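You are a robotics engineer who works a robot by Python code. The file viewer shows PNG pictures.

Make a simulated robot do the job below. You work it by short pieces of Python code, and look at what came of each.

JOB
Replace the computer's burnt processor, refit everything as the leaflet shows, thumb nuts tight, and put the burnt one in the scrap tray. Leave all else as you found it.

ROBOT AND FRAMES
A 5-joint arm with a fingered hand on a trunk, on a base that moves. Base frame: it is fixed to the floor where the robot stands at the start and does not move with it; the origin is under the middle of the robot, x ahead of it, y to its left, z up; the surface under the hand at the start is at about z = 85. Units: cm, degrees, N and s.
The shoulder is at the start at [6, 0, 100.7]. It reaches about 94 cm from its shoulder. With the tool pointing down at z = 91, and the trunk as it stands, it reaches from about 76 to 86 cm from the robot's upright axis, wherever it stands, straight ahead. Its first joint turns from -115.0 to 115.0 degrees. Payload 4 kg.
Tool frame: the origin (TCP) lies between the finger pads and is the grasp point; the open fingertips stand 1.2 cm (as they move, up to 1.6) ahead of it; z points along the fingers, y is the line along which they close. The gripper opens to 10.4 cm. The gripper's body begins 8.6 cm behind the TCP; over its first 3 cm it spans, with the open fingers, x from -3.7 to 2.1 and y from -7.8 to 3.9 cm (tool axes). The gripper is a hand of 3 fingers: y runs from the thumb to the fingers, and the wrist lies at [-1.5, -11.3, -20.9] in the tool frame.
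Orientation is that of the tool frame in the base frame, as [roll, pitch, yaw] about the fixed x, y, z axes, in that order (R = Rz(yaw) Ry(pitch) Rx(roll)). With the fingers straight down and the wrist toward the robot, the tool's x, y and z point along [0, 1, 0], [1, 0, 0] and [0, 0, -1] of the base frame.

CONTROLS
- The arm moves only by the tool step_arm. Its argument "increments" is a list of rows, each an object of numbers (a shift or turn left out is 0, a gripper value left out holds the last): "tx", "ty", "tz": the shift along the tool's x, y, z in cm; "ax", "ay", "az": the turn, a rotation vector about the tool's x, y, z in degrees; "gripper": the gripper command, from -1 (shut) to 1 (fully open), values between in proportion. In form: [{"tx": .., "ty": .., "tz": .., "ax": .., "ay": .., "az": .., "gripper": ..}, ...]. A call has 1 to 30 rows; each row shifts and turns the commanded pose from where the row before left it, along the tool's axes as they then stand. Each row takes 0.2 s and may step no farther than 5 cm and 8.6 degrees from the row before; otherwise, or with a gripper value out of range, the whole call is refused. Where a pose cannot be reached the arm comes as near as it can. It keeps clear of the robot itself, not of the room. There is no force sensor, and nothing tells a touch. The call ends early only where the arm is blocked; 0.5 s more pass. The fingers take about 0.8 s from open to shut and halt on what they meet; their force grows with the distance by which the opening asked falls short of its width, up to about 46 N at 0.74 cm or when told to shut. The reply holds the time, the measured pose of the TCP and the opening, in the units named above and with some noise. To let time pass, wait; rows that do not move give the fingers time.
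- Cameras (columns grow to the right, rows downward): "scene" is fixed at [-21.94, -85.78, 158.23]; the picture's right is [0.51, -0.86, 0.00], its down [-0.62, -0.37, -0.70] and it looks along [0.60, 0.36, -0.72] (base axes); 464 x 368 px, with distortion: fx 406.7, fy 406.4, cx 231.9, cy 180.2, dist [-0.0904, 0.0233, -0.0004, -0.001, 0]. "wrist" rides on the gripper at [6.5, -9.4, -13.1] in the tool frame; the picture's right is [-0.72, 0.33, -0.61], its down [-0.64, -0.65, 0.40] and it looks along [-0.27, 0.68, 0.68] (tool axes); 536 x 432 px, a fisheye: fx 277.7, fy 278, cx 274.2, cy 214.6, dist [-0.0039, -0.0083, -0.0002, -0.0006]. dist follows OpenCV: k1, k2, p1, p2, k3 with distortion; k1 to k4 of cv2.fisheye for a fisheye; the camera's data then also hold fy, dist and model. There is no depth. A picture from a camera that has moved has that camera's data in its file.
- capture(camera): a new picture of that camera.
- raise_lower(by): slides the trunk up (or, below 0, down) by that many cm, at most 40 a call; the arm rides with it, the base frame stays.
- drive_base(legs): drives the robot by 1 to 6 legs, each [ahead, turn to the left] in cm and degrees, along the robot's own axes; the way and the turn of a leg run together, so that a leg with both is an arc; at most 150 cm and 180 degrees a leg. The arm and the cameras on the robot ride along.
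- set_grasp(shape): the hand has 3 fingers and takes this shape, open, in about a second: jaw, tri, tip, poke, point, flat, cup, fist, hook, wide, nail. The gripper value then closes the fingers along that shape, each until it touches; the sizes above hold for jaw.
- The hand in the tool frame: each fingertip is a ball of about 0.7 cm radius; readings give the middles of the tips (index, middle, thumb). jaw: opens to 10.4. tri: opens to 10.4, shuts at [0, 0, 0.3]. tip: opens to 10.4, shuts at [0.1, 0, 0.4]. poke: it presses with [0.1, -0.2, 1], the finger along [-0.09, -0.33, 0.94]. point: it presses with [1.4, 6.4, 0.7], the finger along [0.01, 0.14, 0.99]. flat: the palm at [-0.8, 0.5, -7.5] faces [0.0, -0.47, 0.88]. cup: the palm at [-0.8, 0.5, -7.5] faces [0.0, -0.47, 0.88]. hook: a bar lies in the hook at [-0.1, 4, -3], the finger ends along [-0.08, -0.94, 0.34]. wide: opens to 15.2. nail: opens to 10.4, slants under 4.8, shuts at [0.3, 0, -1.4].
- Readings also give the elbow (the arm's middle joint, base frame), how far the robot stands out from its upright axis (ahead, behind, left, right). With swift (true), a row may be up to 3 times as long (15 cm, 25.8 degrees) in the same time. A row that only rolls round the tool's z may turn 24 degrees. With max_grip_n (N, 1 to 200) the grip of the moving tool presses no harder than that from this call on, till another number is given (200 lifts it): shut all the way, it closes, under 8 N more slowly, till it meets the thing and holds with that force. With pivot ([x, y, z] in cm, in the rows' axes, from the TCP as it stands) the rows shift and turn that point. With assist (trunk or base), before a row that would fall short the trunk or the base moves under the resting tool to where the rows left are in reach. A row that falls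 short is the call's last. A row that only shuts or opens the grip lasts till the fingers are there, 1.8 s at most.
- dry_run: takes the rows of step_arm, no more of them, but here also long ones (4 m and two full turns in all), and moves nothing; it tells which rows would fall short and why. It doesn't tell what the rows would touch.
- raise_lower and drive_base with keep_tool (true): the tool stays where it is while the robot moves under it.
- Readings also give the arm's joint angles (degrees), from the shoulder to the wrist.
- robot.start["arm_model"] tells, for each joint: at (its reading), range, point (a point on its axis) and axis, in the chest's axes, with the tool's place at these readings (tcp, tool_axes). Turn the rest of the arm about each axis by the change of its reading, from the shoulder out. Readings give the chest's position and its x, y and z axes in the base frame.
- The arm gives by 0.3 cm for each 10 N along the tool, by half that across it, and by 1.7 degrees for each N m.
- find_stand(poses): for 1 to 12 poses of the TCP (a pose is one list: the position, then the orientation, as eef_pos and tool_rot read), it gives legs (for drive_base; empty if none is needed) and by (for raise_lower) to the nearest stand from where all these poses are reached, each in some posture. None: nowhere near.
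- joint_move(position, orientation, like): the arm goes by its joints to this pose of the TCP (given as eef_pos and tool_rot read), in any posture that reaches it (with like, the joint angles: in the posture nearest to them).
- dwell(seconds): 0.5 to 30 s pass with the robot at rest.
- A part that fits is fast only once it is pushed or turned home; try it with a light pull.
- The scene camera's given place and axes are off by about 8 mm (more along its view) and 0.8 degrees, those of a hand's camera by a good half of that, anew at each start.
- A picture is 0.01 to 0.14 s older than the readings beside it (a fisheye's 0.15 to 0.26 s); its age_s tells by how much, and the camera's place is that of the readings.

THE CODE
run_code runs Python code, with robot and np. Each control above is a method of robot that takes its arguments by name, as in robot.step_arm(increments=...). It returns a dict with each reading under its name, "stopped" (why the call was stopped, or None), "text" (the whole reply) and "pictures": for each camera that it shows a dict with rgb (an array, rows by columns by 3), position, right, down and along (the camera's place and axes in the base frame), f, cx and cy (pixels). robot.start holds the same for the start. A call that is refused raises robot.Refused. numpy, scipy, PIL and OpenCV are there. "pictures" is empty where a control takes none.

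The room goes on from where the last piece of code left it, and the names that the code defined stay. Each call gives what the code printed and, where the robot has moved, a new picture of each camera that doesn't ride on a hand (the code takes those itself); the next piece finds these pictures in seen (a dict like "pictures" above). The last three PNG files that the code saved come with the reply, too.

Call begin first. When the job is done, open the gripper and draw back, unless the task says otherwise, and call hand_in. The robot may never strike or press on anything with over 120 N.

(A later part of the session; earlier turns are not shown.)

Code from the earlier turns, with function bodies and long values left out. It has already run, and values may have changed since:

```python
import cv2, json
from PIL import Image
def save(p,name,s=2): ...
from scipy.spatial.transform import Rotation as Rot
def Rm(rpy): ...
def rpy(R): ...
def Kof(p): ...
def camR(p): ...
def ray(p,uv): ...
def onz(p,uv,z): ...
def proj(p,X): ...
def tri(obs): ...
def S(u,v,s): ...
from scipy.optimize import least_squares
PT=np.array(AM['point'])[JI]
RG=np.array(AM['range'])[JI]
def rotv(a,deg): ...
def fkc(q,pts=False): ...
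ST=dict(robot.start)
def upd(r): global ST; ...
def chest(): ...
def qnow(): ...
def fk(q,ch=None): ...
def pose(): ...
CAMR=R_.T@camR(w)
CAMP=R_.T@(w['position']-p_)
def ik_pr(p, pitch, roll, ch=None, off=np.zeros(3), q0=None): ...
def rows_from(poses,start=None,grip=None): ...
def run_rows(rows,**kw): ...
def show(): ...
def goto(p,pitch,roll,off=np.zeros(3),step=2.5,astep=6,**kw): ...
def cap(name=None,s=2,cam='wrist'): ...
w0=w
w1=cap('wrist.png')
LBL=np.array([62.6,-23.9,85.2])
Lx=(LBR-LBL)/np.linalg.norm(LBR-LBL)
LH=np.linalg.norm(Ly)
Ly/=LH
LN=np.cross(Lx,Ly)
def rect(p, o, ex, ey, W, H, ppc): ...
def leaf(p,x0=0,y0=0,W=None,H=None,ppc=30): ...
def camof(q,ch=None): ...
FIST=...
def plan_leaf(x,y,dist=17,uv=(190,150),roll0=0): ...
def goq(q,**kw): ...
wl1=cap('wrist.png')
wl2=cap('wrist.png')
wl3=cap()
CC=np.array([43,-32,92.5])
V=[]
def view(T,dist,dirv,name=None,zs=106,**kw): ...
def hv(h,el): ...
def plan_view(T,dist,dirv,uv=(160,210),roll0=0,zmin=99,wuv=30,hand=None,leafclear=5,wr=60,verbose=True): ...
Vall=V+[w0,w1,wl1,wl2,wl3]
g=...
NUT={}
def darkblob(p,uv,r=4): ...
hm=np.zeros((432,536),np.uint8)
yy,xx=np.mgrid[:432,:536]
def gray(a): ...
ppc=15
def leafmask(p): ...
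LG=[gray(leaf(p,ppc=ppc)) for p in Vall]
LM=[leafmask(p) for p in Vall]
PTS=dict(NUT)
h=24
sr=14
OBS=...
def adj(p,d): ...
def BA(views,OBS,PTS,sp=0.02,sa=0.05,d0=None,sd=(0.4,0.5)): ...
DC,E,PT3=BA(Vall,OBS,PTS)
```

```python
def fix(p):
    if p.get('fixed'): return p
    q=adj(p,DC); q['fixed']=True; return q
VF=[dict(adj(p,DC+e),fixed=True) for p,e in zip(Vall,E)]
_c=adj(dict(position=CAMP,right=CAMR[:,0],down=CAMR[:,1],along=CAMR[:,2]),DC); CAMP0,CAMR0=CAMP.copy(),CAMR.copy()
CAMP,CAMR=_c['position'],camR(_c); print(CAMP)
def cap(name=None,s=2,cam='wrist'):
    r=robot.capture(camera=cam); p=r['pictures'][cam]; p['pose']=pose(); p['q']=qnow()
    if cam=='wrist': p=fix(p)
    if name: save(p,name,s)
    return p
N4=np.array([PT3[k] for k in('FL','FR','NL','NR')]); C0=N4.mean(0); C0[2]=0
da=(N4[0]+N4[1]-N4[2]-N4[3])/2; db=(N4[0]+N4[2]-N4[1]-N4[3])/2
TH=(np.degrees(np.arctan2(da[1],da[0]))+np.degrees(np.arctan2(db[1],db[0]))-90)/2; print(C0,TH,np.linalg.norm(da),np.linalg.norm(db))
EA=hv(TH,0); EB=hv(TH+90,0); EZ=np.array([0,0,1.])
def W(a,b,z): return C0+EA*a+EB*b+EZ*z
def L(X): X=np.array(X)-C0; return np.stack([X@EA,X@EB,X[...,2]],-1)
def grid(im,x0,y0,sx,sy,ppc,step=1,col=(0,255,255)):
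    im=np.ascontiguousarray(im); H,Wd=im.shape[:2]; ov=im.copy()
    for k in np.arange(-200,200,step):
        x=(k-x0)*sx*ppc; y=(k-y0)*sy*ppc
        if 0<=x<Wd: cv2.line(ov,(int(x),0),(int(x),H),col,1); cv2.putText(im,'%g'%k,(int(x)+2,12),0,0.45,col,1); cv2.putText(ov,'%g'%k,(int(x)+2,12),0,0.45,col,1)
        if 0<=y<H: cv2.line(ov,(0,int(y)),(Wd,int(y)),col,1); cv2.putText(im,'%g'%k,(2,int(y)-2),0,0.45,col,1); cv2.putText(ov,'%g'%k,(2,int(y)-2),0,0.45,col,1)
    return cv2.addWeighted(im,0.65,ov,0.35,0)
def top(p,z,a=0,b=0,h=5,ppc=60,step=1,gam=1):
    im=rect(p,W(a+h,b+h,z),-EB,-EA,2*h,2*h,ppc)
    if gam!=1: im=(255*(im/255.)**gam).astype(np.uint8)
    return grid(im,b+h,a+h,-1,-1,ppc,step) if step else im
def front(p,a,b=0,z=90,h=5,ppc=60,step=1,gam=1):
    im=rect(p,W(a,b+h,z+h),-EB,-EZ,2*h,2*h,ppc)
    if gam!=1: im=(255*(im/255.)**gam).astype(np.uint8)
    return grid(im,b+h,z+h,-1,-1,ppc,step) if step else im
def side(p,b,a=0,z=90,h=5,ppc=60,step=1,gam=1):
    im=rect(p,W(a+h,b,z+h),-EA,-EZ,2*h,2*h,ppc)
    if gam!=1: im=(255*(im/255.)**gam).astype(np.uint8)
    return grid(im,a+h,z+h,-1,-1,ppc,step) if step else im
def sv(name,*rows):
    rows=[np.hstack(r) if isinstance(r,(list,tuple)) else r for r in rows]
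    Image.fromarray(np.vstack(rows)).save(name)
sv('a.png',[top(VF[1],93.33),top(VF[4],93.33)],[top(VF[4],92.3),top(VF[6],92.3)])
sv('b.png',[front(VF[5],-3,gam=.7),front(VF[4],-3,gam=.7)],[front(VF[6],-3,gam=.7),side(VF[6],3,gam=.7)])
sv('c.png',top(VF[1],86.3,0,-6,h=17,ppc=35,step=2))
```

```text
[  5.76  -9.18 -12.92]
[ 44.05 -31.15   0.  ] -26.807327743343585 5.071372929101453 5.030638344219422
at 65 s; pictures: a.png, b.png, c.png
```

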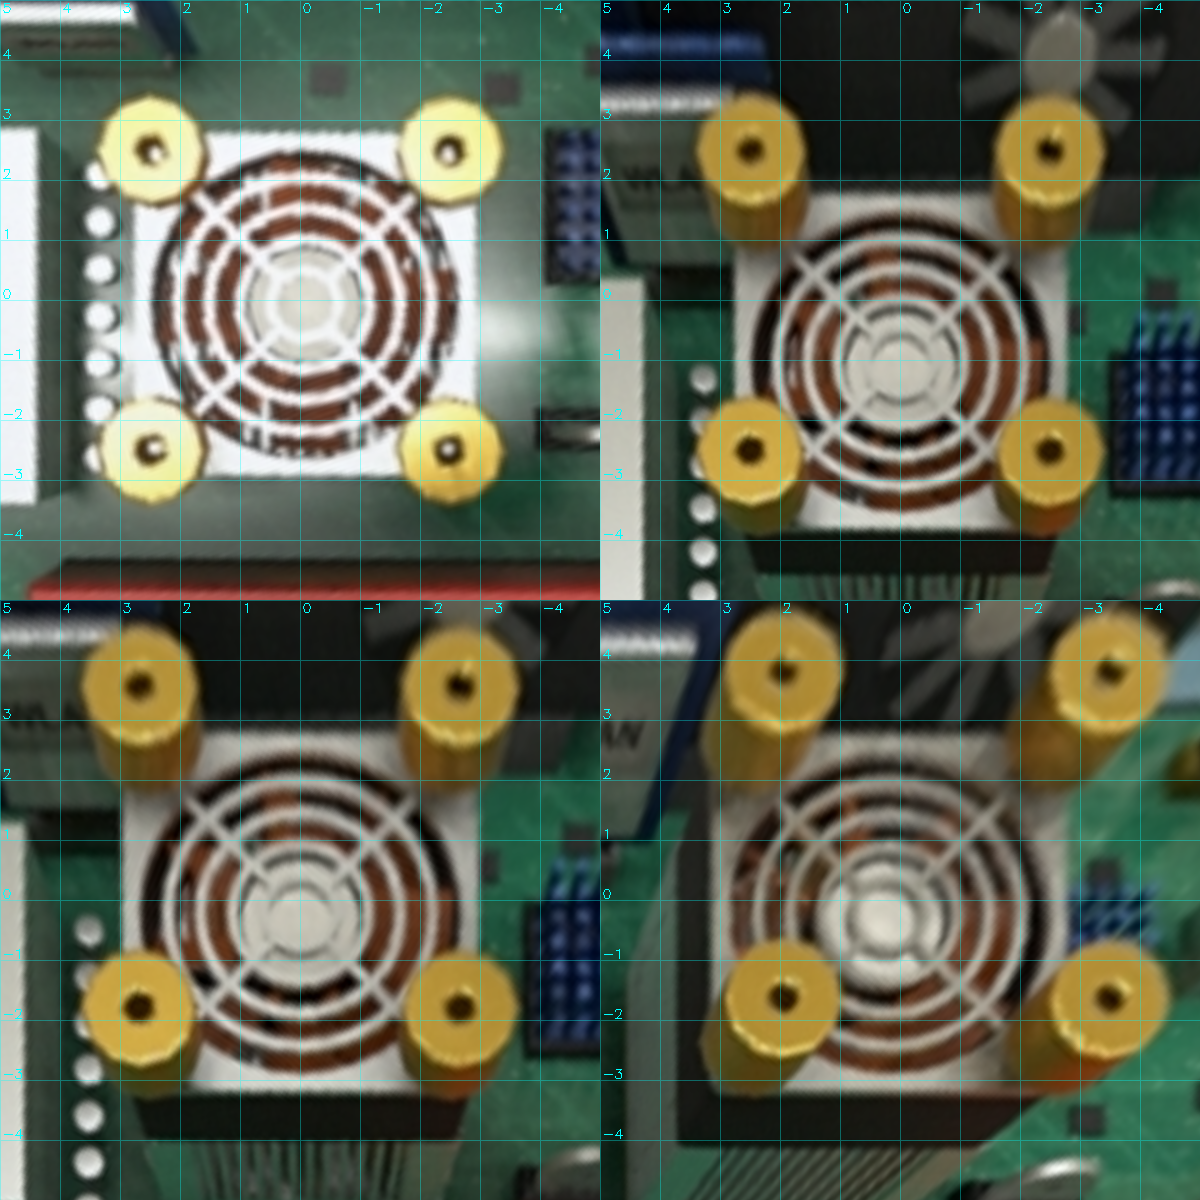

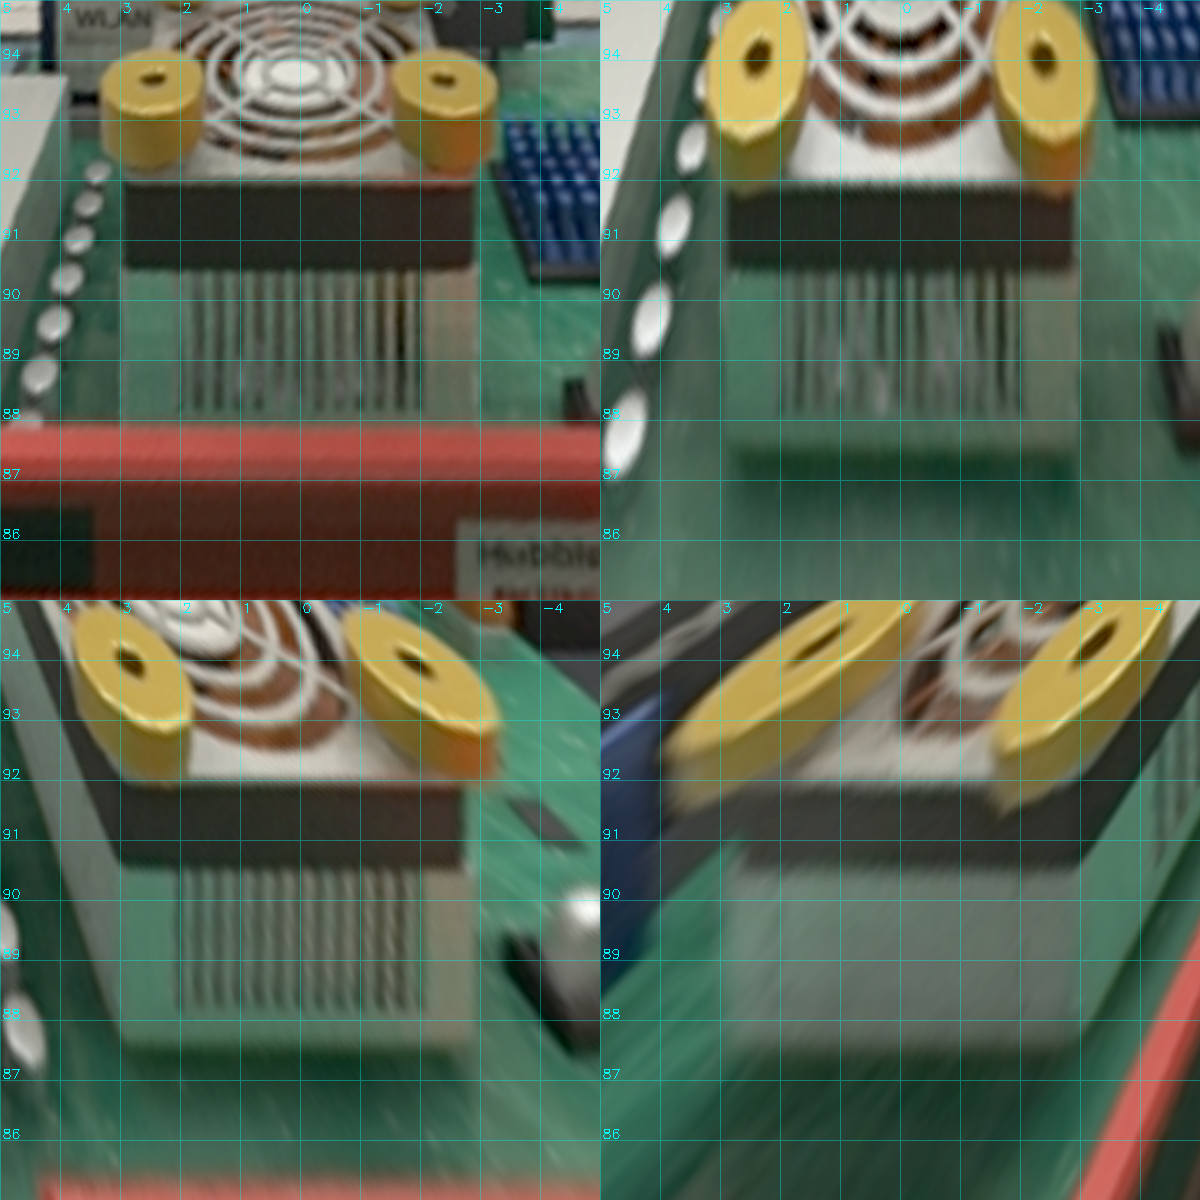

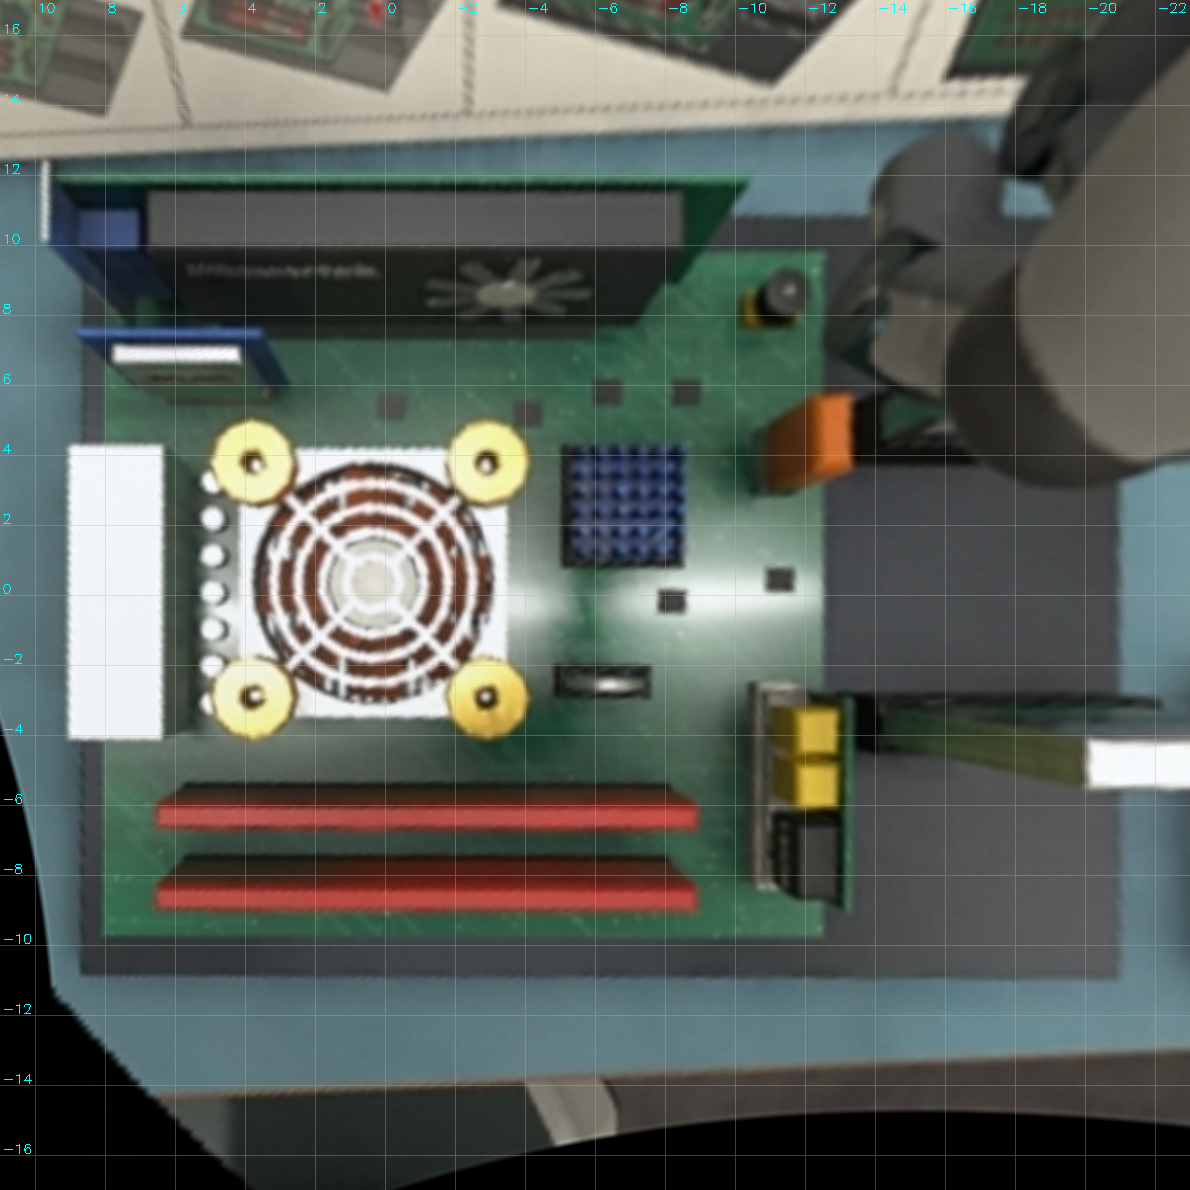

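```python
for n,o in dict(gpuTR=[(1,(461,391)),(4,(513,333)),(5,(408,396)),(6,(465,643))],gpuTL=[(4,(376,57)),(6,(375,367))],wlanTR=[(4,(356,163)),(6,(345,484)),(1,(199,373))],
   ioNL=[(1,(31,556)),(4,(86,152)),(6,(74,451)),(3,(277,568))],ramR=[(1,(362,716)),(4,(282,553)),(5,(151,448))],ssd=[(4,(576,718)),(5,(298,751)),(1,(685,726))],
   pcbNR=[(1,(421,783)),(4,(256,687)),(5,(18,561))],plNR=[(1,(551,805)),(4,(357,801)),(5,(33,731)),(2,(686,154))],chip=[(1,(373,592)),(4,(321,464)),(2,(411,124)),(3,(178,220))]).items():
    X,e=tri([(VF[i],S(*uv,2)) for i,uv in o]); print(n,L(X),e)
a,_=pose(); goto([a[0],a[1],110],qnow()[1:4].sum(),qnow()[4])
goto(W(-4,0,108),143,0)
for sh in('tip','nail','tri','jaw'):
    upd(robot.set_grasp(shape=sh)); print(sh,ST['finger_gap'],ST['fingertips'])
    for gv in(0.4,0.2,0,-0.2,-0.4,-0.6,-0.8,-1):
        upd(robot.step_arm(increments=[dict(gripper=gv)])); print('  ',gv,ST['finger_gap'],ST['fingertips'],ST['eef_pos'],ST['time'])
        if gv==-0.6: globals()['h_'+sh]=cap()
sv('a.png',[h_tip['rgb'],h_nail['rgb']],[h_tri['rgb'],h_jaw['rgb']])
```

```text
gpuTR [ 8.2  -7.74 93.76] [0.19 0.13 0.27 0.12]
gpuTL [ 7.88  6.44 93.84] [0.01 0.01]
wlanTR [ 5.58  2.41 92.2 ] [0.03 0.05 0.03]
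ioNL [-3.69  7.8  89.51] [0.1  0.   0.03 0.11]
ramR [-5.72 -7.76 90.5 ] [0.02 0.12 0.1 ]
ssd [ -3.98 -20.05  96.34] [0.09 0.12 0.1 ]
pcbNR [ -9.51 -12.24  86.95] [0.1  0.03 0.08]
plNR [-10.92 -21.13  86.05] [0.06 0.05 0.05 0.07]
chip [-0.2  -8.08 87.01] [0.01 0.02 0.02 0.02]
err [-0.03  0.14 -0.15] t 65.9 pos [46.46, -31.07, 109.85] rot [161.7, 32.3, 74.0] gap 0.01 q [ 36.4  15.3 137.4 -34.  -37.5] pitch 118.7 chest [0.04, 0.0, 122.46] hd 0.0
err [0.27 0.04 0.22] t 68.6 pos [40.75, -29.3, 108.22] rot [179.5, -0.3, 47.6] gap 0.01 q [ 42.1  10.1 133.2  -0.8   0.6] pitch 142.5 chest [0.04, -0.01, 122.46] hd 0.0
tip 9.39 [[0.11, 5.48, 0.44], [-0.92, -0.5, -4.77], [0.29, -5.2, 0.43]]
   0.4 6.84 [[-0.05, 4.13, 0.4], [-0.93, -0.39, -4.67], [0.11, -4.23, 0.3]] [40.72, -29.32, 108.22] 70.9
   0.2 6.37 [[-0.04, 3.79, 0.38], [-0.93, -0.39, -4.67], [0.04, -3.99, 0.34]] [40.72, -29.32, 108.22] 72.2
   0 4.99 [[0.13, 3.18, 0.42], [-0.93, -0.39, -4.67], [-0.07, -3.26, 0.34]] [40.72, -29.32, 108.22] 73.3
   -0.2 3.8 [[0.03, 2.69, 0.38], [-0.93, -0.39, -4.67], [0.0, -2.84, 0.34]] [40.72, -29.32, 108.22] 74.2
   -0.4 2.73 [[-0.01, 2.05, 0.42], [-0.93, -0.39, -4.67], [-0.01, -2.01, 0.27]] [40.72, -29.32, 108.22] 74.9
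   -0.6 1.76 [[-0.05, 1.59, 0.46], [-0.92, -0.38, -4.81], [0.03, -1.6, 0.3]] [40.72, -29.32, 108.22] 75.8
   -0.8 1.06 [[0.06, 0.96, 0.35], [-0.92, -0.38, -4.81], [-0.04, -0.88, 0.2]] [40.72, -29.32, 108.22] 77.1
   -1 0.0 [[0.14, 0.43, 0.41], [-0.96, -0.34, -5.03], [-0.23, -0.37, 0.14]] [40.72, -29.32, 108.22] 78.0
nail 9.53 [[-0.11, 4.89, 0.58], [-0.9, -0.43, -4.81], [-0.05, -5.17, 0.41]]
   0.4 7.22 [[-0.06, 4.2, 0.36], [-0.97, -0.45, -4.73], [0.05, -4.08, 0.29]] [40.72, -29.32, 108.22] 80.1
   0.2 6.29 [[0.0, 3.86, -0.27], [-0.97, -0.45, -4.73], [-0.22, -3.78, -0.32]] [40.72, -29.32, 108.22] 81.0
   0 5.26 [[0.01, 3.2, -0.99], [-0.89, -0.46, -4.79], [-0.06, -3.44, -1.2]] [40.72, -29.32, 108.22] 81.9
   -0.2 4.05 [[0.02, 2.77, -1.35], [-0.84, -0.38, -4.73], [0.1, -2.85, -1.51]] [40.72, -29.32, 108.22] 82.8
   -0.4 3.06 [[0.18, 2.21, -1.36], [-0.84, -0.38, -4.73], [0.15, -2.19, -1.53]] [40.72, -29.32, 108.22] 83.7
   -0.6 2.0 [[0.23, 1.79, -1.41], [-0.84, -0.38, -4.73], [0.2, -1.8, -1.46]] [40.72, -29.32, 108.22] 84.8
   -0.8 0.96 [[0.31, 1.23, -1.37], [-0.84, -0.38, -4.73], [0.31, -1.21, -1.52]] [40.72, -29.32, 108.22] 85.9
   -1 0.0 [[0.43, 0.37, -1.34], [-0.89, -0.4, -4.91], [0.23, -0.59, -1.57]] [40.72, -29.32, 108.22] 87.0
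tri 9.46 [[0.73, 5.53, 0.42], [-0.99, 5.45, 0.37], [-0.06, -5.35, 0.31]]
   0.4 7.33 [[0.88, 4.26, 0.44], [-0.93, 4.29, 0.37], [0.07, -4.34, 0.27]] [40.72, -29.32, 108.22] 89.2
   0.2 6.15 [[0.79, 3.79, 0.49], [-0.92, 3.74, 0.36], [0.0, -3.76, 0.3]] [40.72, -29.32, 108.22] 90.5
   0 4.69 [[0.76, 3.11, 0.33], [-0.87, 3.14, 0.42], [0.04, -2.95, 0.32]] [40.72, -29.32, 108.22] 91.4
   -0.2 3.5 [[0.84, 2.75, 0.41], [-0.88, 2.72, 0.41], [-0.01, -2.59, 0.32]] [40.72, -29.32, 108.22] 92.3
   -0.4 3.08 [[0.84, 2.1, 0.43], [-0.91, 2.1, 0.3], [0.0, -2.06, 0.29]] [40.72, -29.32, 108.22] 93.3
   -0.6 1.89 [[0.89, 1.72, 0.46], [-0.8, 1.69, 0.46], [0.02, -1.71, 0.33]] [40.72, -29.32, 108.22] 94.3
   -0.8 0.89 [[0.84, 1.03, 0.42], [-0.96, 0.95, 0.27], [-0.01, -0.83, 0.15]] [40.72, -29.32, 108.22] 95.5
   -1 0.02 [[0.37, 0.57, 0.42], [-0.98, 0.26, 0.2], [-0.02, -0.08, 0.14]] [40.72, -29.32, 108.22] 96.4
jaw 9.81 [[0.69, 5.16, 0.49], [-0.92, 5.3, 0.63], [-0.07, -5.06, 0.38]]
   0.4 7.35 [[0.62, 4.33, 0.39], [-1.06, 4.25, 0.42], [0.0, -4.35, 0.27]] [40.72, -29.32, 108.22] 98.3
   0.2 6.33 [[0.59, 3.86, 0.38], [-1.04, 3.76, 0.4], [-0.04, -3.87, 0.33]] [40.72, -29.32, 108.22] 99.2
   0 5.14 [[0.66, 3.34, 0.44], [-1.08, 3.25, 0.45], [0.06, -3.39, 0.22]] [40.72, -29.32, 108.22] 100.1
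   -0.2 4.05 [[0.66, 2.73, 0.34], [-1.05, 2.72, 0.39], [-0.01, -2.76, 0.29]] [40.72, -29.32, 108.22] 101.0
   -0.4 2.89 [[0.65, 1.81, 0.25], [-1.08, 2.09, 0.3], [0.03, -1.63, 0.09]] [40.72, -29.32, 108.22] 101.9
   -0.6 2.0 [[0.57, 1.65, 0.39], [-1.03, 1.8, 0.47], [-0.01, -1.78, 0.29]] [40.72, -29.32, 108.22] 103.0
   -0.8 1.25 [[0.51, 0.63, 0.26], [-1.09, 1.14, 0.22], [0.08, -0.56, -0.01]] [40.72, -29.32, 108.22] 103.9
   -1 0.0 [[0.83, 0.1, 0.3], [-1.16, 0.13, 0.21], [-0.14, 0.16, -0.03]] [40.72, -29.32, 108.22] 104.8
at 105 s; pictures: scene, a.png
```

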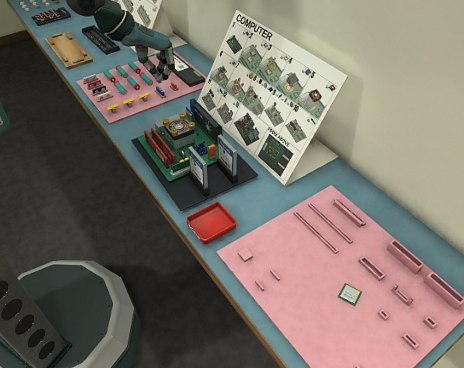

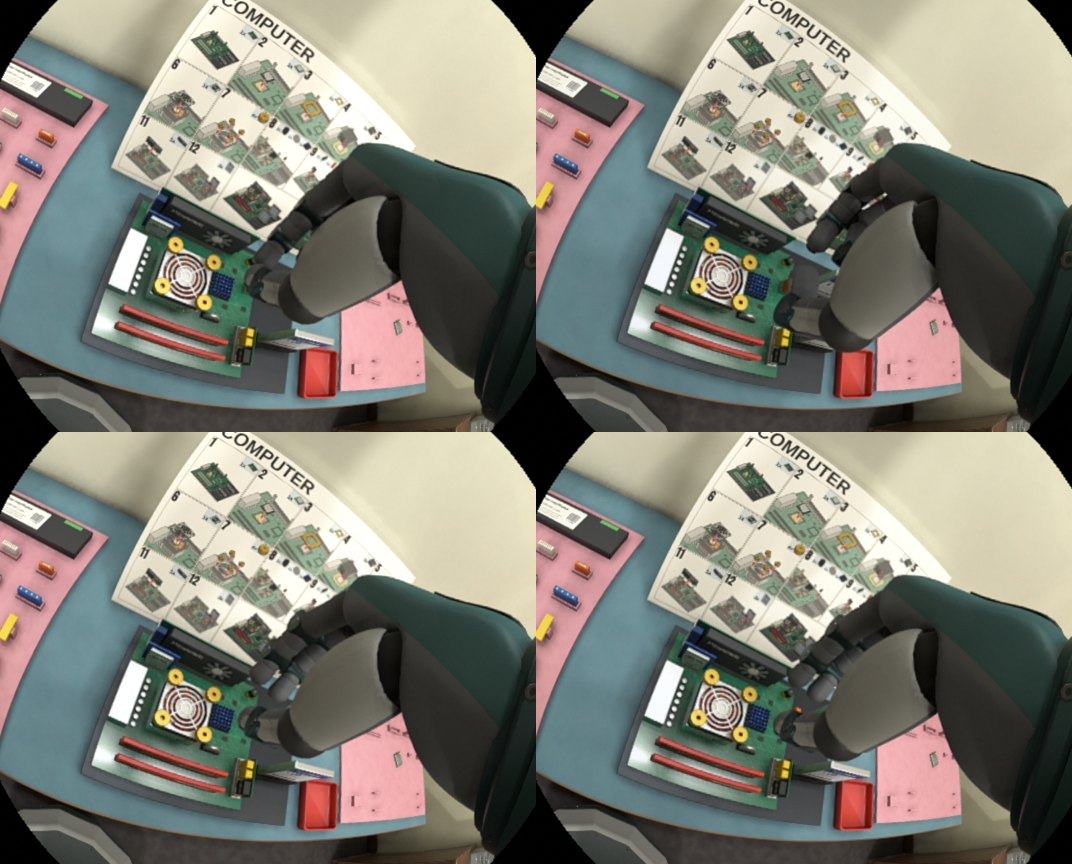

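```python
upd(robot.set_grasp(shape='tip')); upd(robot.step_arm(increments=[dict(gripper=-0.4)]))
a,_=pose(); goto([a[0]-2,a[1]-1,114],143,0)
SH=W(-51,-1.5,0); HD=TH-90
BC=SH-6*hv(HD,0); print('base goal',BC,HD)
c,_=chest(); d=BC-c; d[2]=0; h=np.degrees(np.arctan2(d[1],d[0])); print(h,np.linalg.norm(d))
r=upd(robot.drive_base(legs=[[0,float(h)/2]])); show(); print(r['stopped'],ST['robot x, y, heading'])
def swing(dq1):
    q=qnow(); n=int(np.ceil(abs(dq1)/4)); pm,_=pose(); b=pm-fk(q)[0]; P=[]
    for i in range(1,n+1):
        x,R=fk(q+np.array([dq1*i/n,0,0,0,0])); P.append((x+b,R))
    run_rows(rows_from(P)); show()
swing(-70)
w=cap('wrist.png')
```

```text
err [ 0.   0.  -0.2] t 108.8 pos [38.72, -30.32, 113.8] rot [-179.9, -0.3, 44.7] gap 3.2 q [ 44.7   1.8 131.2  10.2   0.6] pitch 143.2 chest [0.03, 0.0, 122.46] hd 0.0
base goal [ 0.56 -4.13  0.  ] -116.80732774334359
-82.70324261782058 4.163707087159571
t 111.1 pos [9.43, -48.21, 113.76] rot [-179.8, -0.3, 3.8] gap 3.2 q [ 44.8   1.8 131.2  10.2   0.5] pitch 143.2 chest [0.04, 0.01, 122.46] hd -41.02
None [-0.02, 0.07, -41.3]
t 115.2 pos [47.84, -14.71, 113.68] rot [-179.9, -0.2, 73.7] gap 3.2 q [-24.9   2.  131.4   9.8   0.3] pitch 143.2 chest [0.04, 0.0, 122.46] hd -40.95
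at 115 s; pictures: scene, wrist.png
```

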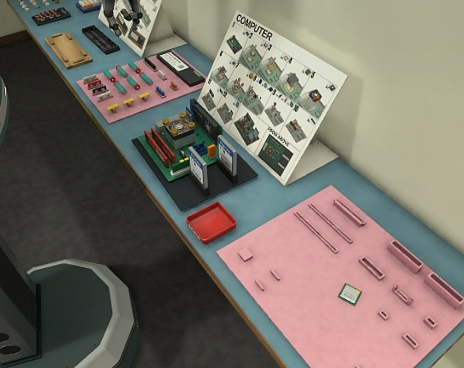

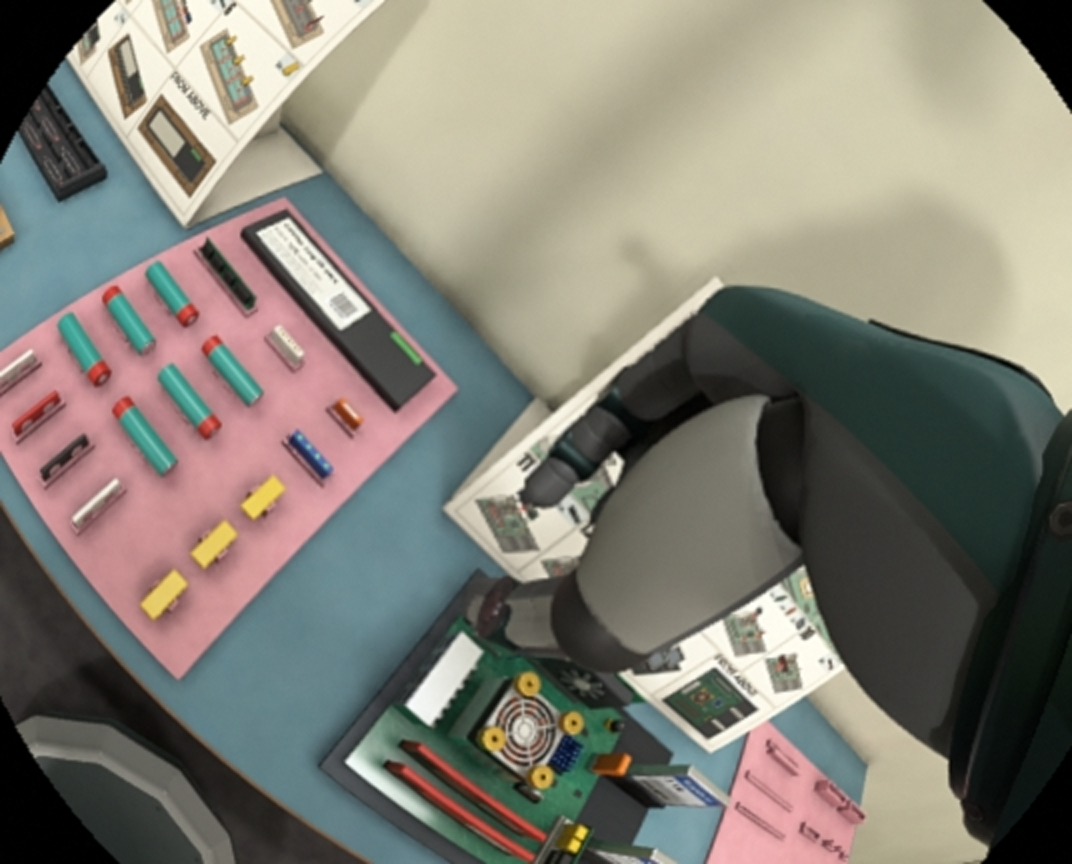

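```python
def heading(): return np.degrees(np.arctan2(ST['chest axes'][0][1],ST['chest axes'][0][0]))
r=upd(robot.drive_base(legs=[[0,float(h-heading())],[4.2,0]])); show(); print(r['stopped'],ST['robot x, y, heading'])
swing(-40)
r=upd(robot.drive_base(legs=[[0,float(HD-heading())]])); show(); print(r['stopped'],ST['robot x, y, heading'])
c,C=chest(); print('shoulder',L(c+C@PT[1]))
goto(W(-3,-3,106),143,0)
upd(robot.dwell(seconds=0.6)); w=cap('wrist.png')
def holes(p,z=93.33):
    out={}
    for k in('FL','FR','NL','NR'):
        b=darkblob(p,proj(p,PT3[k])[0],3)
        if b is not None: out[k]=L(onz(p,b,z))[:2]
    return out
print(holes(w)); print({k:L(PT3[k]) for k in NUT})
```

```text
t 118.5 pos [26.21, -46.9, 113.67] rot [-179.8, -0.3, 31.8] gap 3.2 q [-25.1   2.  131.3   9.9   0.4] pitch 143.2 chest [0.56, -4.2, 122.42] hd -82.95
None [0.38, -4.21, -83.0]
t 121.6 pos [43.89, -22.55, 113.59] rot [-179.9, -0.1, 71.9] gap 3.2 q [-64.8   2.  131.6   9.6   0. ] pitch 143.2 chest [0.57, -4.25, 122.42] hd -82.95
t 123.7 pos [27.21, -43.12, 113.59] rot [-179.8, -0.1, 39.1] gap 3.2 q [-64.9   2.1 131.4   9.6   0. ] pitch 143.1 chest [0.62, -4.15, 122.48] hd -115.86
None [0.29, -4.16, -115.7]
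shoulder [-50.85  -1.49 122.49]
err [-0.08 -0.17  0.01] t 125.7 pos [39.94, -32.64, 106.01] rot [-179.9, 0.1, 59.5] gap 3.2 q [-85.2  16.5 128.5  -1.8  -0.2] pitch 143.2 chest [0.64, -4.15, 122.48] hd -115.8
{'FL': array([2.42, 2.56]), 'FR': array([ 2.42, -2.43]), 'NL': array([-2.53,  2.55]), 'NR': array([-2.55, -2.45])}
{'FL': array([ 2.53,  2.52, 93.32]), 'FR': array([ 2.55, -2.52, 93.29]), 'NL': array([-2.53,  2.51, 93.38]), 'NR': array([-2.54, -2.51, 93.35])}
at 126 s; pictures: scene, wrist.png
```

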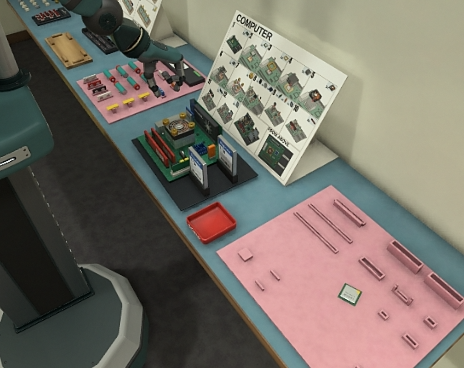

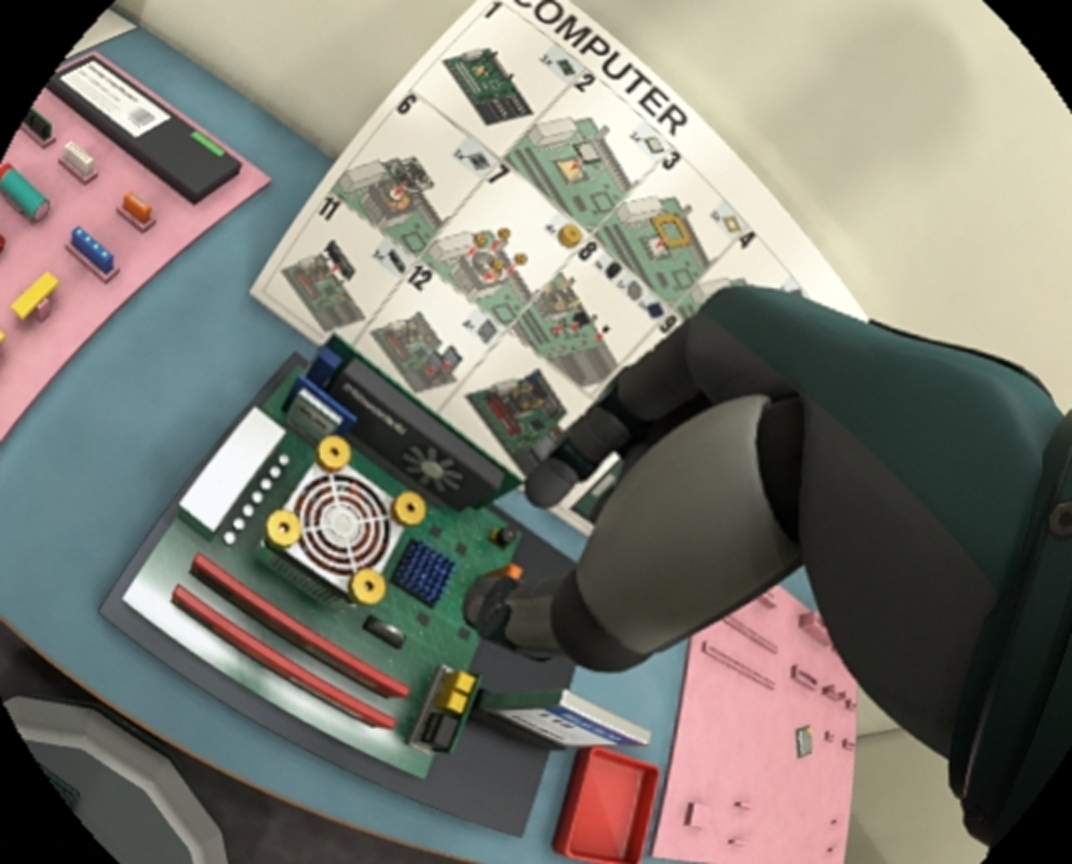

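```python
def pl(): 
    p,R=pose(); return L(p)
print(pl())
for row in [dict(tx=0),dict(tx=0),dict(tx=0.05),dict(tx=0.05),dict(tx=0.05),dict(tx=0.05),dict(tx=-0.05),dict(tx=-0.05),dict(tx=-0.05),dict(tx=-0.05),dict(ty=0.05),dict(ty=0.05),dict(ty=0.05),dict(ty=0.05),dict(ty=-0.1),dict(ty=-0.1),dict(tz=0.05),dict(tz=0.05),dict(tz=0.1),dict(tz=-0.1),dict(tz=-0.1),dict(tz=3),dict(tz=-3),dict(ty=3),dict(ty=-3),dict(tx=0)]:
    r=upd(robot.step_arm(increments=[row])); print(row,pl(),ST['tool_rot'],qnow(),ST['time'])
for i in range(4):
    upd(robot.dwell(seconds=0.5)); print(pl(),ST['tool_rot'],ST['fingertips'],ST['finger_gap'])
print(r['text'])
```

```text
[ -3.05  -3.15 106.04]
{'tx': 0} [ -3.05  -3.15 106.04] [-180.0, 0.0, 59.5] [-85.3  16.4 128.6  -1.9   0. ] 126.6
{'tx': 0} [ -3.04  -3.15 106.04] [-180.0, 0.0, 59.5] [-85.3  16.4 128.6  -1.9   0. ] 126.9
{'tx': 0.05} [ -2.98  -3.11 106.13] [-180.0, 0.0, 59.5] [-85.3  16.5 128.5  -1.9   0. ] 127.4
{'tx': 0.05} [ -2.99  -3.1  106.13] [-180.0, 0.0, 59.5] [-85.3  16.5 128.5  -1.9   0. ] 127.7
{'tx': 0.05} [ -2.99  -3.1  106.12] [-180.0, 0.0, 59.5] [-85.3  16.5 128.5  -1.9   0. ] 128.0
{'tx': 0.05} [ -2.92  -3.02 106.03] [-179.8, -0.1, 59.6] [-85.5  16.6 128.5  -2.    0.1] 128.7
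{'tx': -0.05} [ -2.94  -3.01 105.98] [-179.9, 0.0, 59.5] [-85.4  16.6 128.5  -2.    0.1] 129.1
{'tx': -0.05} [ -2.94  -3.02 105.98] [-179.9, 0.0, 59.5] [-85.4  16.6 128.5  -2.    0.1] 129.4
{'tx': -0.05} [ -3.01  -3.19 105.95] [-179.9, 0.0, 59.5] [-85.2  16.6 128.6  -2.1  -0.1] 130.0
{'tx': -0.05} [ -3.02  -3.2  105.95] [-179.9, 0.0, 59.5] [-85.2  16.6 128.6  -2.1  -0.1] 130.2
{'ty': 0.05} [ -2.9   -3.19 106.01] [-179.9, 0.1, 59.5] [-85.2  16.7 128.4  -2.   -0.1] 130.7
{'ty': 0.05} [ -2.9   -3.19 106.  ] [-179.9, 0.1, 59.5] [-85.2  16.7 128.4  -2.   -0.1] 131.1
{'ty': 0.05} [ -2.88  -3.19 105.99] [-179.9, 0.1, 59.5] [-85.2  16.8 128.4  -2.   -0.1] 131.4
{'ty': 0.05} [ -2.88  -3.19 105.99] [-179.9, 0.1, 59.5] [-85.2  16.8 128.4  -2.   -0.1] 131.7
{'ty': -0.1} [ -2.98  -3.09 105.81] [-179.9, 0.0, 59.5] [-85.2  16.7 128.5  -2.1  -0.1] 132.3
{'ty': -0.1} [ -2.98  -3.09 105.82] [-179.9, 0.0, 59.5] [-85.2  16.7 128.5  -2.1  -0.1] 132.6
{'tz': 0.05} [ -2.98  -3.09 105.82] [-179.9, 0.0, 59.5] [-85.2  16.7 128.5  -2.1  -0.1] 132.9
{'tz': 0.05} [ -2.93  -3.12 105.83] [-179.9, 0.0, 59.5] [-85.2  16.8 128.5  -2.2  -0.1] 133.6
{'tz': 0.1} [ -2.92  -3.16 105.79] [-179.9, 0.0, 59.5] [-85.2  17.  128.5  -2.3  -0.1] 134.0
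{'tz': -0.1} [ -2.86  -3.09 105.82] [-179.9, 0.0, 59.5] [-85.2  16.9 128.4  -2.2  -0.1] 134.5
{'tz': -0.1} [ -2.89  -3.13 105.89] [-179.9, 0.0, 59.5] [-85.2  16.8 128.3  -2.   -0.1] 134.9
{'tz': 3} [ -2.86  -3.13 102.83] [-179.8, 0.1, 59.5] [-85.2  21.3 128.6  -6.8  -0.1] 135.6
{'tz': -3} [ -2.84  -3.18 105.95] [180.0, 0.0, 59.5] [-85.3  16.8 128.3  -2.    0. ] 136.2
{'ty': 3} [  0.38  -3.33 105.91] [-179.7, 0.0, 59.5] [-85.3  20.8 122.1   0.4   0. ] 136.8
{'ty': -3} [ -2.81  -3.18 105.9 ] [179.9, 0.1, 59.5] [-85.3  16.8 128.5  -2.3   0. ] 137.4
{'tx': 0} [ -2.78  -3.19 105.91] [-179.9, 0.0, 59.5] [-85.3  16.9 128.3  -2.1   0. ] 137.7
[ -2.82  -3.07 105.83] [-179.9, 0.0, 59.5] [[-0.03, 2.25, 0.42], [-0.84, -0.34, -4.62], [0.05, -2.38, 0.3]] 3.2
[ -2.82  -3.07 105.82] [-179.9, 0.0, 59.5] [[-0.03, 2.25, 0.42], [-0.84, -0.34, -4.62], [0.05, -2.38, 0.3]] 3.2
[ -2.83  -3.07 105.83] [-179.9, 0.0, 59.5] [[-0.03, 2.25, 0.42], [-0.84, -0.34, -4.62], [0.05, -2.38, 0.3]] 3.2
[ -2.83  -3.07 105.83] [-179.9, 0.0, 59.5] [[-0.03, 2.25, 0.42], [-0.84, -0.34, -4.62], [0.05, -2.38, 0.3]] 3.2
time: 137.7
eef_pos: [40.13, -32.74, 105.91]
tool_rot: [-179.9, 0.0, 59.5]
finger_gap: 3.2
shape: tip
fingertips: [[-0.03, 2.25, 0.42], [-0.84, -0.34, -4.62], [0.05, -2.38, 0.3]]
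joint angles: [-85.3, 16.9, 0.0, 128.3, 0.0, -2.1, 0.0]
elbow: [9.67, -16.32, 153.87]
joints allow a turn about the tool's z of: [0.0, 0.0]
trunk travel left (down, up): [-73.7, 25.3]
robot x, y, heading: [0.28, -4.16, -115.6]
stands out: [28.6, 28.6, 52.9, 32.6]
chest position: [0.57, -4.13, 122.48]
chest axes: [[-0.4352, -0.9003, 0.0001], [0.9003, -0.4352, 0.0003], [-0.0003, 0.0002, 1.0]]
at 140 s; pictures: scene
```

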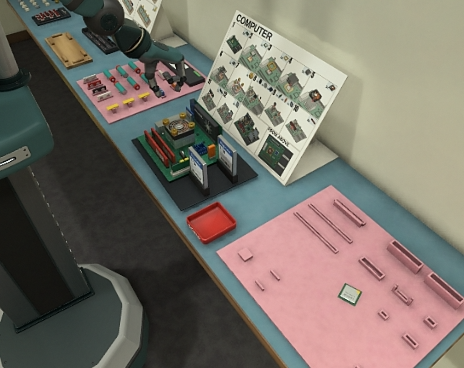

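```python
for p in V+[w1,wl1,wl2,wl3]:
    a,R=p['pose']; print(R.T@(p['position']-a), np.degrees(Rot.from_matrix((R@CAMR0).T@camR(p)).as_rotvec()))
LP={k:v for k,v in PT3.items() if k[0]=='L'}
print('---')
def meas():
    r=robot.capture(camera='wrist'); p=r['pictures']['wrist']; a,R=pose()
    pf=fix(p); h=holes(pf)
    print(L(a),'cam',L(p['position']),R.T@(p['position']-a),'holes',np.mean(list(h.values()),0))
    return r
r=meas(); print(r.keys())
for row in [dict(tx=0),dict(tx=0.1),dict(tx=-0.1),dict(ty=0.1),dict(ty=-0.1),dict(tz=1),dict(tz=-1),dict(tz=1),dict(tz=-1),dict(ty=1),dict(ty=-1),dict(ty=1),dict(ty=-1)]:
    upd(robot.step_arm(increments=[row,{},{}])); print(row,end=' '); meas()
```

```text
[  6.46  -9.41 -12.96] [-0.    0.04  0.25]
[  6.64  -9.37 -13.23] [-0.12 -0.07  0.25]
[  6.41  -9.43 -13.02] [ 0.06  0.16 -0.1 ]
[  6.4   -9.37 -13.26] [ 0.02 -0.    0.12]
[  6.58  -9.39 -13.17] [-0.08  0.04  0.11]
[  6.49  -9.46 -13.2 ] [-0.08 -0.09 -0.04]
[  6.74  -9.37 -13.16] [-0.09  0.04  0.1 ]
[  6.38  -9.53 -13.26] [ 0.07 -0.09  0.  ]
[  6.63  -9.45 -13.13] [ 0.   -0.01  0.17]
[  6.43  -9.31 -13.2 ] [0.01 0.16 0.24]
[  6.32  -9.46 -13.24] [ 0.17 -0.58  0.19]
---
[ -2.83  -3.07 105.83] cam [-11.77   4.   119.17] [  6.48  -9.4  -13.32] holes [ 0.06 -0.01]
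dict_keys(['stopped', 'text', 'taken', 'pictures'])
{'tx': 0} [ -2.82  -3.08 105.83] cam [-11.77   4.   119.17] [  6.49  -9.4  -13.32] holes [ 0.06 -0.  ]
{'tx': 0.1} [ -2.97  -3.1  105.74] cam [-11.83   3.98 119.12] [  6.5   -9.33 -13.36] holes [ 0.09 -0.11]
{'tx': -0.1} [ -2.86  -3.05 105.85] cam [-11.93   3.9  119.13] [  6.35  -9.52 -13.26] holes [ 0.01 -0.08]
{'ty': 0.1} [ -2.86  -3.06 105.84] cam [-11.91   3.89 119.12] [  6.35  -9.51 -13.26] holes [ 0.02 -0.08]
{'ty': -0.1} [ -2.83  -3.06 105.83] cam [-11.9    3.89 119.11] [  6.35  -9.52 -13.26] holes [ 0.01 -0.09]
{'tz': 1} [ -3.01  -3.13 104.96] cam [-11.89   3.98 118.19] [  6.52  -9.34 -13.21] holes [ 0.2  -0.09]
{'tz': -1} [ -2.97  -3.07 105.82] cam [-12.     4.03 119.11] [  6.5   -9.49 -13.27] holes [-0.04  0.02]
{'tz': 1} [ -3.05  -3.1  104.83] cam [-12.12   4.03 118.09] [  6.54  -9.51 -13.26] holes [-0.07 -0.01]
{'tz': -1} [ -2.87  -3.02 106.  ] cam [-11.95   3.93 119.2 ] [  6.36  -9.52 -13.18] holes [ 0.15 -0.18]
{'ty': 1} [ -1.94  -3.01 105.97] cam [-10.99   3.84 119.2 ] [  6.26  -9.5  -13.21] holes [-0.09 -0.14]
{'ty': -1} [ -2.87  -2.93 106.15] cam [-11.87   3.89 119.27] [  6.23  -9.42 -13.12] holes [ 0.1  -0.11]
{'ty': 1} [ -2.16  -3.21 106.02] cam [-11.04   3.87 119.09] [  6.5   -9.34 -13.05] holes [-0.03 -0.07]
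{'ty': -1} [ -2.91  -3.04 106.1 ] cam [-11.93   4.02 119.2 ] [  6.49  -9.46 -13.09] holes [-0.01 -0.05]
at 149 s; pictures: scene
```

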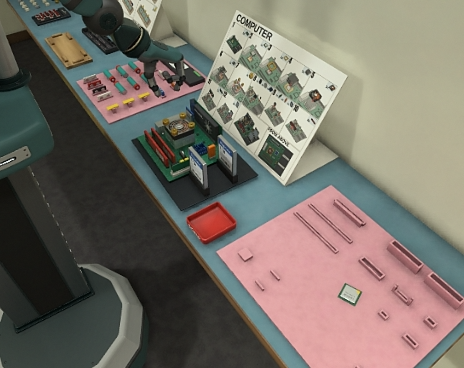

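```python
def meas():
    upd(robot.dwell(seconds=0.6))
    r=robot.capture(camera='wrist'); p=r['pictures']['wrist']; a,R=pose()
    pf=fix(p); h=holes(pf); Rc=camR(p)@CAMR0.T; tc=p['position']-Rc@np.array([6.5,-9.4,-13.1])
    print(L(a),'camTCP',L(tc),rpy(Rc),'fk',L(fk(qnow())[0]),'holes',np.mean(list(h.values()),0))
    return r
for row in [dict(tx=0),dict(tx=0.1),dict(tx=0.1),dict(tx=-0.1),dict(tx=-0.1),dict(ty=0.1),dict(ty=0.1),dict(ty=-0.1),dict(ty=-0.1),dict(tz=1),dict(tz=-1),dict(tz=1),dict(tz=-1),dict(ty=1),dict(ty=-1),dict(ty=1),dict(ty=-1)]:
    upd(robot.step_arm(increments=[row])); print(row,end=' '); meas()
```

```text
{'tx': 0} [ -2.93  -3.04 106.11] camTCP [ -3.    -3.05 106.09] [-179.95   -0.11   59.45] fk [ -2.87  -2.98 106.14] holes [-0.04 -0.06]
{'tx': 0.1} [ -2.93  -3.04 106.11] camTCP [ -3.01  -3.06 106.09] [-179.95   -0.11   59.45] fk [ -2.87  -2.98 106.14] holes [-0.04 -0.06]
{'tx': 0.1} [ -3.06  -2.9  106.05] camTCP [ -3.01  -3.   106.15] [-180.     -0.13   59.53] fk [ -2.92  -2.9  106.1 ] holes [ 0.06 -0.07]
{'tx': -0.1} [ -3.02  -3.05 105.87] camTCP [ -3.03  -3.1  105.93] [-180.     -0.02   59.49] fk [ -2.96  -2.99 105.99] holes [ 0.03 -0.09]
{'tx': -0.1} [ -2.99  -3.14 105.94] camTCP [ -3.06  -3.03 106.02] [-179.93    0.01   59.41] fk [ -2.97  -3.07 106.06] holes [0.   0.05]
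{'ty': 0.1} [ -2.94  -3.14 105.91] camTCP [ -2.92  -3.17 105.94] [-179.99   -0.06   59.41] fk [ -2.82  -3.16 106.05] holes [-0.02 -0.02]
{'ty': 0.1} [ -2.82  -3.18 105.88] camTCP [ -2.87  -3.16 105.91] [-179.99   -0.07   59.42] fk [ -2.79  -3.08 105.94] holes [-0.01 -0.02]
{'ty': -0.1} [ -3.02  -3.06 106.03] camTCP [ -2.97  -3.18 105.89] [-179.99   -0.05   59.41] fk [ -2.9   -3.16 105.93] holes [-0.01 -0.02]
{'ty': -0.1} [ -3.01  -3.05 105.78] camTCP [ -3.05  -3.01 106.  ] [179.96  -0.02  59.48] fk [ -2.99  -3.07 105.91] holes [0.07 0.03]
{'tz': 1} [ -2.93  -3.21 105.04] camTCP [ -3.03  -3.26 105.16] [-179.98   -0.01   59.51] fk [ -2.87  -3.07 105.04] holes [-0.01 -0.15]
{'tz': -1} [ -3.08  -3.23 105.92] camTCP [ -3.14  -3.14 106.07] [-179.98   -0.02   59.4 ] fk [ -2.92  -3.16 106.03] holes [-0.07 -0.01]
{'tz': 1} [ -2.96  -3.08 104.94] camTCP [ -3.11  -3.04 105.06] [-179.98   -0.08   59.43] fk [ -2.93  -3.08 105.06] holes [-0.05  0.04]
{'tz': -1} [ -3.14  -3.2  105.95] camTCP [ -3.07  -3.07 106.06] [-179.92   -0.     59.4 ] fk [ -2.98  -3.07 106.12] holes [-0.    0.03]
{'ty': 1} [ -2.05  -3.2  106.04] camTCP [ -2.14  -3.29 106.09] [179.96   0.06  59.37] fk [ -2.03  -3.22 106.04] holes [-0.   -0.13]
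{'ty': -1} [ -2.89  -3.23 105.88] camTCP [ -2.99  -3.13 105.9 ] [-179.97   -0.05   59.44] fk [ -2.86  -3.08 105.95] holes [-0.05 -0.03]
{'ty': 1} [ -1.8   -3.14 106.03] camTCP [ -1.95  -3.28 106.02] [179.99  -0.    59.38] fk [ -1.8   -3.24 106.09] holes [-0.03 -0.08]
{'ty': -1} [ -3.1   -3.24 105.86] camTCP [ -3.13  -3.26 106.05] [-179.98    0.07   59.4 ] fk [ -2.98  -3.24 106.06] holes [-0.05 -0.05]
at 168 s; pictures: scene
```

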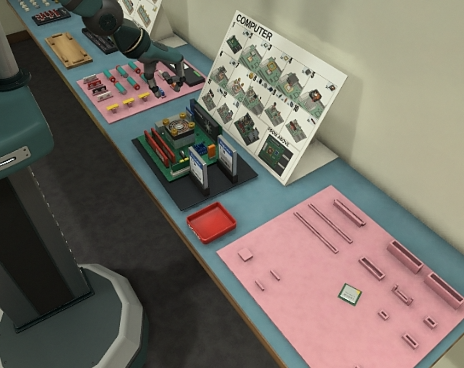

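```python
CMD=[None,None]
def best_meas():
    p,R=pose(); pf,Rf=fk(qnow()); return p,R,pf,Rf
def sync(g=1.0):
    p,R=pose()
    if CMD[0] is None or g>=1: CMD[0],CMD[1]=p.copy(),R.copy(); return
    CMD[0]=CMD[0]+g*(p-CMD[0]); CMD[1]=CMD[1]@Rot.from_rotvec(g*Rot.from_matrix(CMD[1].T@R).as_rotvec()).as_matrix()
def ik_pose(p,R,q0=None):
    q0=qnow() if q0 is None else q0; ch=chest()
    def f(q):
        a,Rq=fk(q,ch); return np.r_[a-p,10*Rot.from_matrix(Rq.T@R).as_rotvec()]
    s=least_squares(f,q0); return s.x,np.linalg.norm(s.fun)
def send(P,grip=None,**kw):
    rows=rows_from(P,start=tuple(CMD),grip=grip)
    for i in range(0,len(rows),30):
        r=upd(robot.step_arm(increments=rows[i:i+30],**kw))
        if r['stopped']:
            print('STOPPED',r['stopped']); print(r['text']); sync(); raise Exception('stopped')
        CMD[0],CMD[1]=P[min(i+29,len(P)-1)][0].copy(),P[min(i+29,len(P)-1)][1].copy()
    return r
def path(p,pitch=None,roll=None,off=(0,0,0),step=2.5,astep=6,start=None):
    p=np.array(p,float); off=np.array(off,float); pm,Rn=start or CMD
    q,_=ik_pose(pm,Rn); a=pm+Rn@off; pi0=q[1:4].sum(); r0=q[4]
    pitch=pi0 if pitch is None else pitch; roll=r0 if roll is None else roll
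    qe,ok=ik_pr(p,pitch,roll,off=off,q0=q)
    if not ok: raise Exception('unreachable %s'%qe)
    n=int(max(1,np.ceil(np.linalg.norm(p-a)/step),np.ceil((abs(pitch-pi0)+abs(roll-r0)+abs(qe[0]-q[0]))/astep)))
    P=[]
    for i in range(1,n+1):
        s=i/n; q,ok=ik_pr(a+(p-a)*s,pi0+(pitch-pi0)*s,r0+(roll-r0)*s,off=off,q0=q)
        if not ok: raise Exception('path unreachable %s at %d'%(q,i))
        P.append(fk(q))
    return P
def goto(p,pitch=None,roll=None,off=(0,0,0),step=2.5,astep=6,g=0.25,quiet=False,**kw):
    r=send(path(p,pitch,roll,off,step,astep),**kw)
    pm,Rn=pose(); e=pm+Rn@np.array(off,float)-p; er=np.degrees(Rot.from_matrix(CMD[1].T@Rn).as_rotvec())
    if not quiet: print('at',L(pm+Rn@np.array(off,float)),'err',np.array([e@EA,e@EB,e[2]]),'rerr',er,'q',qnow(),'gap',ST['finger_gap'])
    if g: sync(g)
    return r
def rest(s=0.5): return upd(robot.dwell(seconds=s))
def grip(v,**kw):
    r=upd(robot.step_arm(increments=[dict(gripper=float(v))],**kw)); return r
sync()
# pitch and roll that give fingers straight down
s=least_squares(lambda x:(fkc([0,30,100,x[0]-130,x[1]])[1][:2,2]),[143,0]); PD,RD=s.x; print(PD,RD)
goto(W(-5,-10,108),PD,RD)
goto(W(-8,-32,104),PD,RD); rest(); m1=cap('m1.png')
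goto(W(-8,-44,100),PD,RD); rest(); m2=cap('m2.png')
goto(W(-2,-52,104),PD-8,RD); rest(); m3=cap('m3.png')
```

```text
143.0006470321518 -0.001450965560598263
at [ -4.97  -9.79 108.05] err [0.03 0.21 0.05] rerr [-0.01  0.21  0.03] q [-76.9  12.1 130.3   0.5   0.4] gap 3.2
at [ -7.67 -32.08 103.82] err [ 0.33 -0.08 -0.18] rerr [-0.11  0.12 -0.22] q [-52.1  25.4 119.1  -1.7   0.2] gap 3.2
at [ -7.91 -43.81 100.13] err [0.09 0.19 0.13] rerr [-0.1   0.21 -0.01] q [-43.1  38.6 103.2   1.1   0.3] gap 3.2
at [ -2.08 -51.85 104.27] err [-0.08  0.15  0.27] rerr [ 0.1  -0.08 -0.1 ] q [-41.9  45.1  85.7   4.3  -0.1] gap 3.2
at 176 s; pictures: scene, m1.png, m2.png, m3.png
```

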